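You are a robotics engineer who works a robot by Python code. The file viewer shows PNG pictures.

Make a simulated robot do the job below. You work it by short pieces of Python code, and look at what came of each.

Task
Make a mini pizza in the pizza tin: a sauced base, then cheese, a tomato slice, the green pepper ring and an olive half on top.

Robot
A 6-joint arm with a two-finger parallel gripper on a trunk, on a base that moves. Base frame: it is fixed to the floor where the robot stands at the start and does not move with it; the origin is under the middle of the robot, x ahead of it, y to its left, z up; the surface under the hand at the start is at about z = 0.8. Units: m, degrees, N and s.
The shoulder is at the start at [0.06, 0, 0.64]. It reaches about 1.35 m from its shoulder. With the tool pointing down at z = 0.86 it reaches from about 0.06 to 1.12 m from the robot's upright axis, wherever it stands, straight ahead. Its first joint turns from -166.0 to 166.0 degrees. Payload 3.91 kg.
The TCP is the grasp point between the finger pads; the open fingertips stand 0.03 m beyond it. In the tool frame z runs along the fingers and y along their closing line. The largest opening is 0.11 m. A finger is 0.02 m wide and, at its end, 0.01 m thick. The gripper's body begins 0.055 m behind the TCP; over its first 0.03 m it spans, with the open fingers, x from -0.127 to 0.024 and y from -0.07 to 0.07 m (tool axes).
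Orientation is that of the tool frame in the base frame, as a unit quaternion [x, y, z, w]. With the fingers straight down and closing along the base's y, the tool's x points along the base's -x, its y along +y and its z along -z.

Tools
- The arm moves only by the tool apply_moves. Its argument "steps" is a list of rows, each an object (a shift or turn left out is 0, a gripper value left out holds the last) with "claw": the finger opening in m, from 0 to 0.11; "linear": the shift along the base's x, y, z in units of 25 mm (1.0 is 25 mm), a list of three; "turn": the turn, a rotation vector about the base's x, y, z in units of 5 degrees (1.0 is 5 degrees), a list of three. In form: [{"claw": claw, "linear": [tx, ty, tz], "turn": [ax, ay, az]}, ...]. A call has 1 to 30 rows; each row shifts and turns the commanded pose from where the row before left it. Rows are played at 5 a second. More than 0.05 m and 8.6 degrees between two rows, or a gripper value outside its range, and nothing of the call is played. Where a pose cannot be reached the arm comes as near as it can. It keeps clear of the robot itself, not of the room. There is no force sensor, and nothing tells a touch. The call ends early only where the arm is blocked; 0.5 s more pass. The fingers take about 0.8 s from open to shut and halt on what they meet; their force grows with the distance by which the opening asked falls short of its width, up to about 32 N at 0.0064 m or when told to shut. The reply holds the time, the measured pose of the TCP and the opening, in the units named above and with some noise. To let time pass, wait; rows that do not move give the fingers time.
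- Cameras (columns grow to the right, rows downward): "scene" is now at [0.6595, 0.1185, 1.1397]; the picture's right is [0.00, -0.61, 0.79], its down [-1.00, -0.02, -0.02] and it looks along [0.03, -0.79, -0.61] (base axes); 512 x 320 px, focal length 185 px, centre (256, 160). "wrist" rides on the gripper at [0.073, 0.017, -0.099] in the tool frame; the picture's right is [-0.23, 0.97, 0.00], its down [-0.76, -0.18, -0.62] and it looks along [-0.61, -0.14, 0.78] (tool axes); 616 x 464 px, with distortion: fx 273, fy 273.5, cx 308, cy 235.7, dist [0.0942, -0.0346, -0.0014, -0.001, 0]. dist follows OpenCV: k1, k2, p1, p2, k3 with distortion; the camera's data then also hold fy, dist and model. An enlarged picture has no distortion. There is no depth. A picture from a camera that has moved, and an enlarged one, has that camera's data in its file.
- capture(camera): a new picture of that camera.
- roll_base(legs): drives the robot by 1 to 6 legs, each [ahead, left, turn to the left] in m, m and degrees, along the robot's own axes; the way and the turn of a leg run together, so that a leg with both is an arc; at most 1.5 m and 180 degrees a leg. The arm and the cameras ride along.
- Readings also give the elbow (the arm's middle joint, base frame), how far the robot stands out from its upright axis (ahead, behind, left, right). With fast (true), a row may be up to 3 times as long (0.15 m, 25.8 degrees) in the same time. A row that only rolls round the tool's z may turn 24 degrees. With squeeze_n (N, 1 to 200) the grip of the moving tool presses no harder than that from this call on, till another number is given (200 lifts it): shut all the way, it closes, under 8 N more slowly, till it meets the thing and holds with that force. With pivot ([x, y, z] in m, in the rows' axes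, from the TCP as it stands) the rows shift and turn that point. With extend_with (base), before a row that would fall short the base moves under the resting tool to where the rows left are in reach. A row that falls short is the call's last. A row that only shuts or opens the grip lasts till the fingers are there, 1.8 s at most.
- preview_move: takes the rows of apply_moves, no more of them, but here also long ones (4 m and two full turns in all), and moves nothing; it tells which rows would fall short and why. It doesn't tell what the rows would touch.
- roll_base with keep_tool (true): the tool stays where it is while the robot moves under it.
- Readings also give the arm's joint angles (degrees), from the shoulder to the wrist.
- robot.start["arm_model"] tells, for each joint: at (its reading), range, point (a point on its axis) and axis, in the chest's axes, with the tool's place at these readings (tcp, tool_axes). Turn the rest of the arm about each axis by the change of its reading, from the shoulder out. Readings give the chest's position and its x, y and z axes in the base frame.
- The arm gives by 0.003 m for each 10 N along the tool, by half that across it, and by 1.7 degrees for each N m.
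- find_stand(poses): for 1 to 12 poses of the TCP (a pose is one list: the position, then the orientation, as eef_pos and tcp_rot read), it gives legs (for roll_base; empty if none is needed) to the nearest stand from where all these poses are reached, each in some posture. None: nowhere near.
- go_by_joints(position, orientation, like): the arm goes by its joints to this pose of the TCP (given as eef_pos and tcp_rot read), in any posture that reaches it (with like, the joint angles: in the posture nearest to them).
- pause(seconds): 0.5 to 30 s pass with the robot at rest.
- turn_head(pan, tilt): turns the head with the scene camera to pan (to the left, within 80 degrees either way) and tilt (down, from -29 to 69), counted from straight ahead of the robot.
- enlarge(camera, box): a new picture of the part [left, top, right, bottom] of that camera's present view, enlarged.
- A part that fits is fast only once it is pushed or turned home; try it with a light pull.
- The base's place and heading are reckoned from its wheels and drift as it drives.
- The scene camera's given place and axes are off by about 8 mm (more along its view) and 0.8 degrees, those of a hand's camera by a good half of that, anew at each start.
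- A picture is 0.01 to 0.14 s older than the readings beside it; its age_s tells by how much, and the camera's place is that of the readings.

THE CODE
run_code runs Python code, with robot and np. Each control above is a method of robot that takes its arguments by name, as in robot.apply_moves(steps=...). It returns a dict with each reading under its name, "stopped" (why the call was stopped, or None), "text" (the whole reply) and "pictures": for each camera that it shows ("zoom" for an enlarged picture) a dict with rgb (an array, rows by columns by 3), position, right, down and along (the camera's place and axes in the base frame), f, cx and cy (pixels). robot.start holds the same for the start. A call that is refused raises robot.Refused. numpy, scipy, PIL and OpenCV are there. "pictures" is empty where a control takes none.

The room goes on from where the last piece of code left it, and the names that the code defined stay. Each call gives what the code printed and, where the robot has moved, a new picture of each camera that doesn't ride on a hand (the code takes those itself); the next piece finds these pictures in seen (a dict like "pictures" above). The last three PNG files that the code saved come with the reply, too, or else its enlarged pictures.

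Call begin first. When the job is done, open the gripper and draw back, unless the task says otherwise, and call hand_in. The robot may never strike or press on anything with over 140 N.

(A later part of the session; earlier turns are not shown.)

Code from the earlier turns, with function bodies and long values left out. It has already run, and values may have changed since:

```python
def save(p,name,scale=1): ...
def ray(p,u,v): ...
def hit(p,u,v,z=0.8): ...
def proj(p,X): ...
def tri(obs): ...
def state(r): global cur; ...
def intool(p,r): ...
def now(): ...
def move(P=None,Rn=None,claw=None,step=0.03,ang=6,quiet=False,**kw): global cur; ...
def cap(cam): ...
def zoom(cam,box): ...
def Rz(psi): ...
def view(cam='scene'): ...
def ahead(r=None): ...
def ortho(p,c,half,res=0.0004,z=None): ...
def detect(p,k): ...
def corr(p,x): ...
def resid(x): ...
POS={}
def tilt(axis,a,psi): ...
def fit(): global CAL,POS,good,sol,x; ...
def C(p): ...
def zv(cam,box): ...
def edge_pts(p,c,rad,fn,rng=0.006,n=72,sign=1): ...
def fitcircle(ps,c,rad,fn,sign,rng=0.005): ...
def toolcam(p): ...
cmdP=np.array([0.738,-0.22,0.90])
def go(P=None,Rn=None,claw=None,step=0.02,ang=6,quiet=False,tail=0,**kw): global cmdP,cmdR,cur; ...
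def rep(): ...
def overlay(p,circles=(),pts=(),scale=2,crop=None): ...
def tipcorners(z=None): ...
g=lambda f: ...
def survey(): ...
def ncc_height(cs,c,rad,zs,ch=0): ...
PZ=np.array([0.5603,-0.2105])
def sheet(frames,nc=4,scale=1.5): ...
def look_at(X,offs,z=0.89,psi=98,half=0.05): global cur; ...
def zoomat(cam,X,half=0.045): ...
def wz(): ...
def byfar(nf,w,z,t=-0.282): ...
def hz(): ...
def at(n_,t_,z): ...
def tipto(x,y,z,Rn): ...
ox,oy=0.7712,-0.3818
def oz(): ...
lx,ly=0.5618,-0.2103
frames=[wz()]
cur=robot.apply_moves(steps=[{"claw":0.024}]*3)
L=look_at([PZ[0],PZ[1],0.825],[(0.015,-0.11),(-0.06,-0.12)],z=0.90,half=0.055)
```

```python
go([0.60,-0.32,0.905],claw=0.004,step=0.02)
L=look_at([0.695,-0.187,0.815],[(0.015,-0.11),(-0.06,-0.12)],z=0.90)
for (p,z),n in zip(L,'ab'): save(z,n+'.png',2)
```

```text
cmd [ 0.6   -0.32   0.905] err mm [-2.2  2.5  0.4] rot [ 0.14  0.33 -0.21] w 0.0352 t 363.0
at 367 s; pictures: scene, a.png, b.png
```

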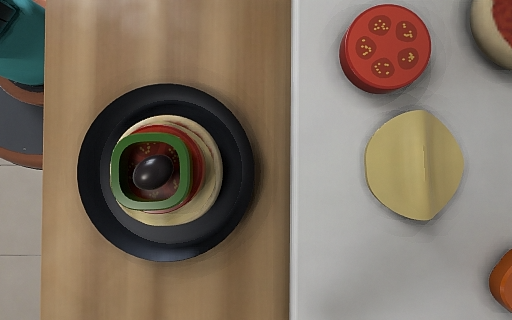

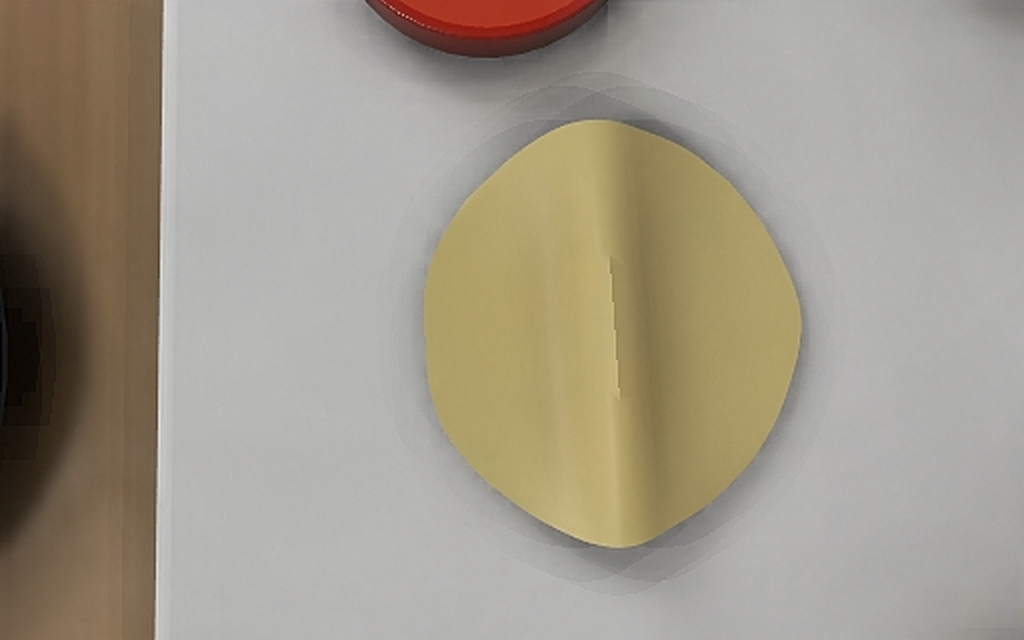

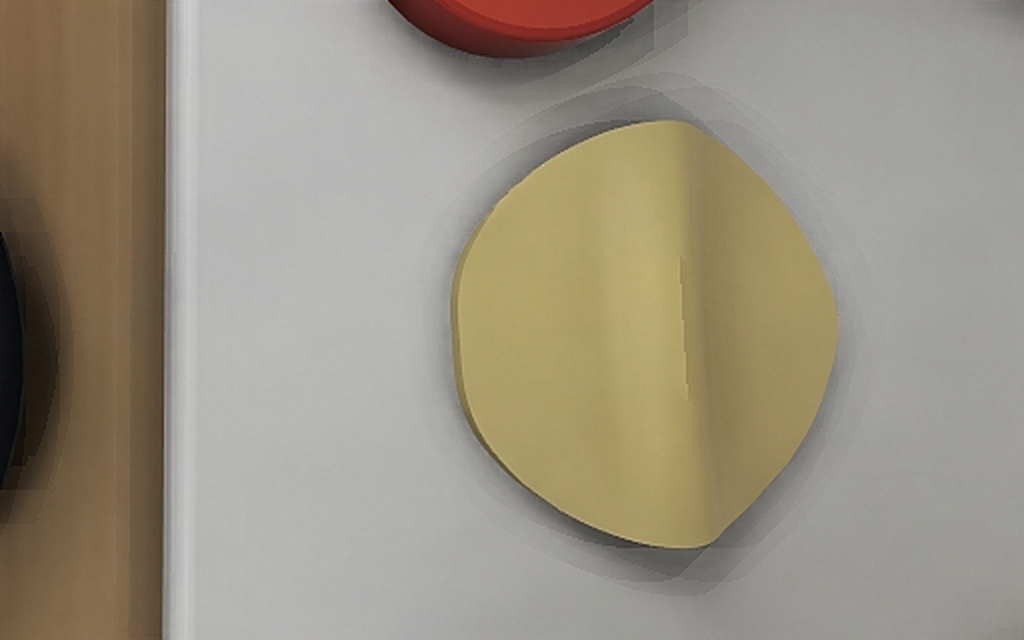

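```python
za,zb_=[C(z) for p,z in L]
E1,_=tri([(za,597/2,120/2),(zb_,668/2,121/2)]); E2,_=tri([(za,618/2,547/2),(zb_,690/2,548/2)]); print(E1,E2)
go([0.70,-0.20,0.89],Rz(100),claw=0.0,step=0.02,tail=2)
for f_ in(0.5,0.78,0.22):
    X=E1+(E2-E1)*f_
    go([X[0],X[1],0.861],step=0.008,quiet=True,tail=1)
    go([X[0]-0.001,X[1],0.850],step=0.003,quiet=True)
    go([X[0]-0.002,X[1],0.8458],step=0.002,tail=2)
    cur=robot.pause(seconds=1.5)
    go([X[0]-0.002,X[1],0.861],step=0.005,quiet=True)
go(cmdP+[0,0,0.045],step=0.012,quiet=True)
go([0.62,-0.22,1.0],claw=0.11,step=0.025,squeeze_n=200)
go([0.55,-0.22,1.03],Rz(0),step=0.025,tail=2); cur=robot.pause(seconds=3)
F=view('scene'); save(F,'a.png',2.2)
for k in['tom1','orange','yel','ol1']:
    d=detect(C(F),k); print(k,None if d is None else np.round(1000*(d[0]-POS[k])[:2],1))
p,z=zoomat('scene',[PZ[0],PZ[1],0.82],0.07); save(z,'b.png',2)
p,z=zoomat('scene',[0.72,-0.17,0.815],0.11); save(z,'c.png',2)
```

```text
[ 0.7027 -0.1568  0.8227] [ 0.7138 -0.2175  0.8222]
cmd [ 0.7  -0.2   0.89] err mm [-1.3  2.3  0.8] rot [ 0.22  0.26 -0.18] w 0.0 t 369.2
cmd [ 0.7063 -0.1871  0.8458] err mm [-1.9  1.7 -1.4] rot [ 0.4   0.12 -0.18] w 0.0 t 373.1
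cmd [ 0.7093 -0.2041  0.8458] err mm [-1.   0.2 -1. ] rot [ 0.24  0.1  -0.18] w 0.0 t 379.2
cmd [ 0.7032 -0.1701  0.8458] err mm [-0.7  0.6 -1.5] rot [ 0.24  0.1  -0.18] w 0.0 t 385.7
cmd [ 0.62 -0.22  1.  ] err mm [-0.8  3.1 -0.4] rot [ 0.16  0.01 -0.18] w 0.1099 t 391.6
cmd [ 0.55 -0.22  1.03] err mm [0.4 1.6 1.6] rot [0.34 0.11 0.11] w 0.1099 t 395.5
tom1 [0.3 1. ]
orange [ 0.8 -0.3]
yel [ 0.2 -0.7]
ol1 [-0.1 -0. ]
at 398 s; pictures: scene, a.png, b.png, c.png
```

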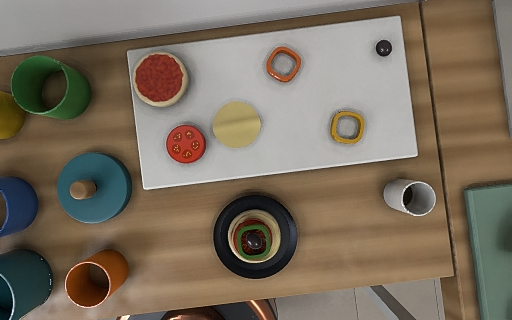

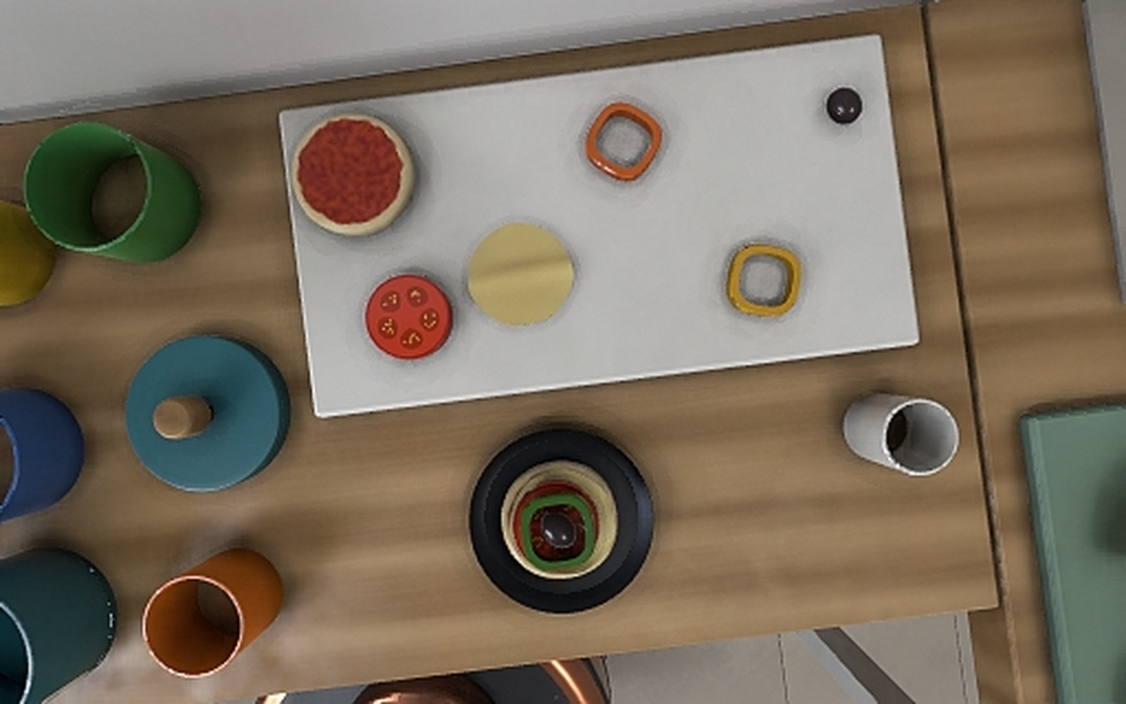

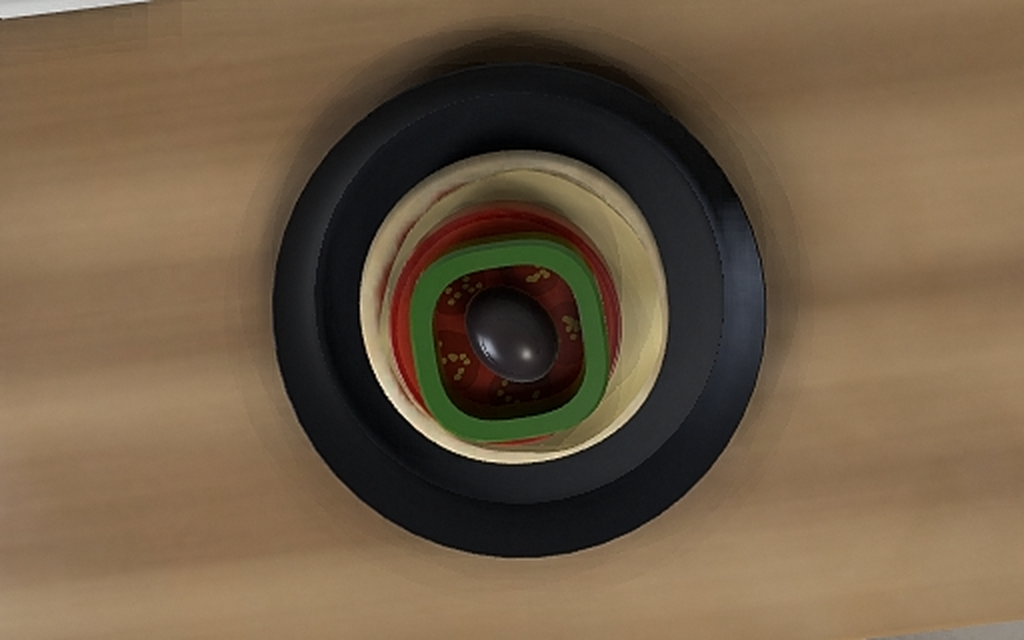

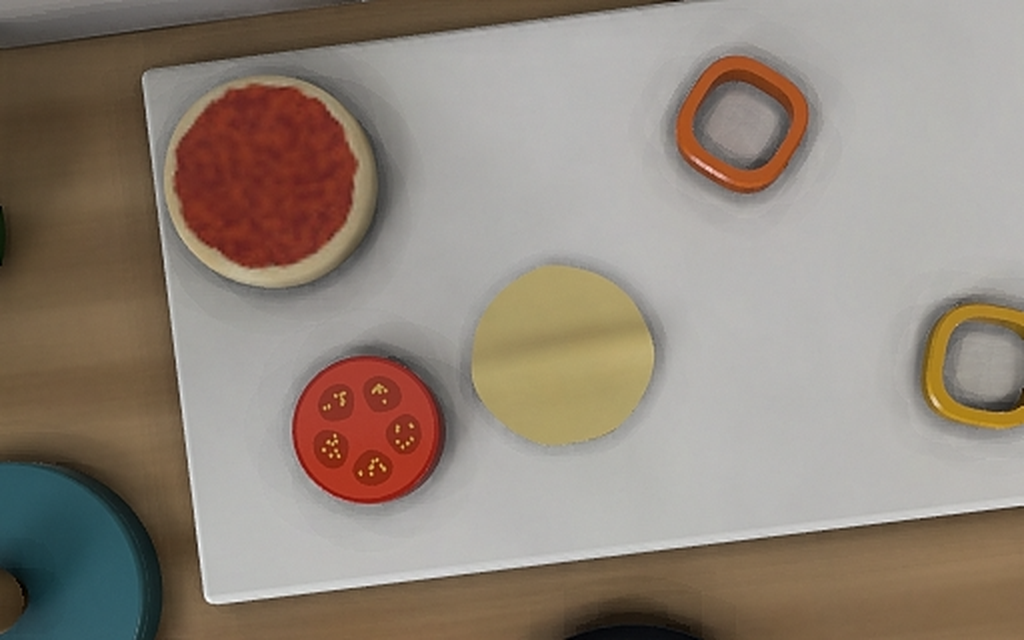

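Request:
hand_in()

```text
Handed in.
```

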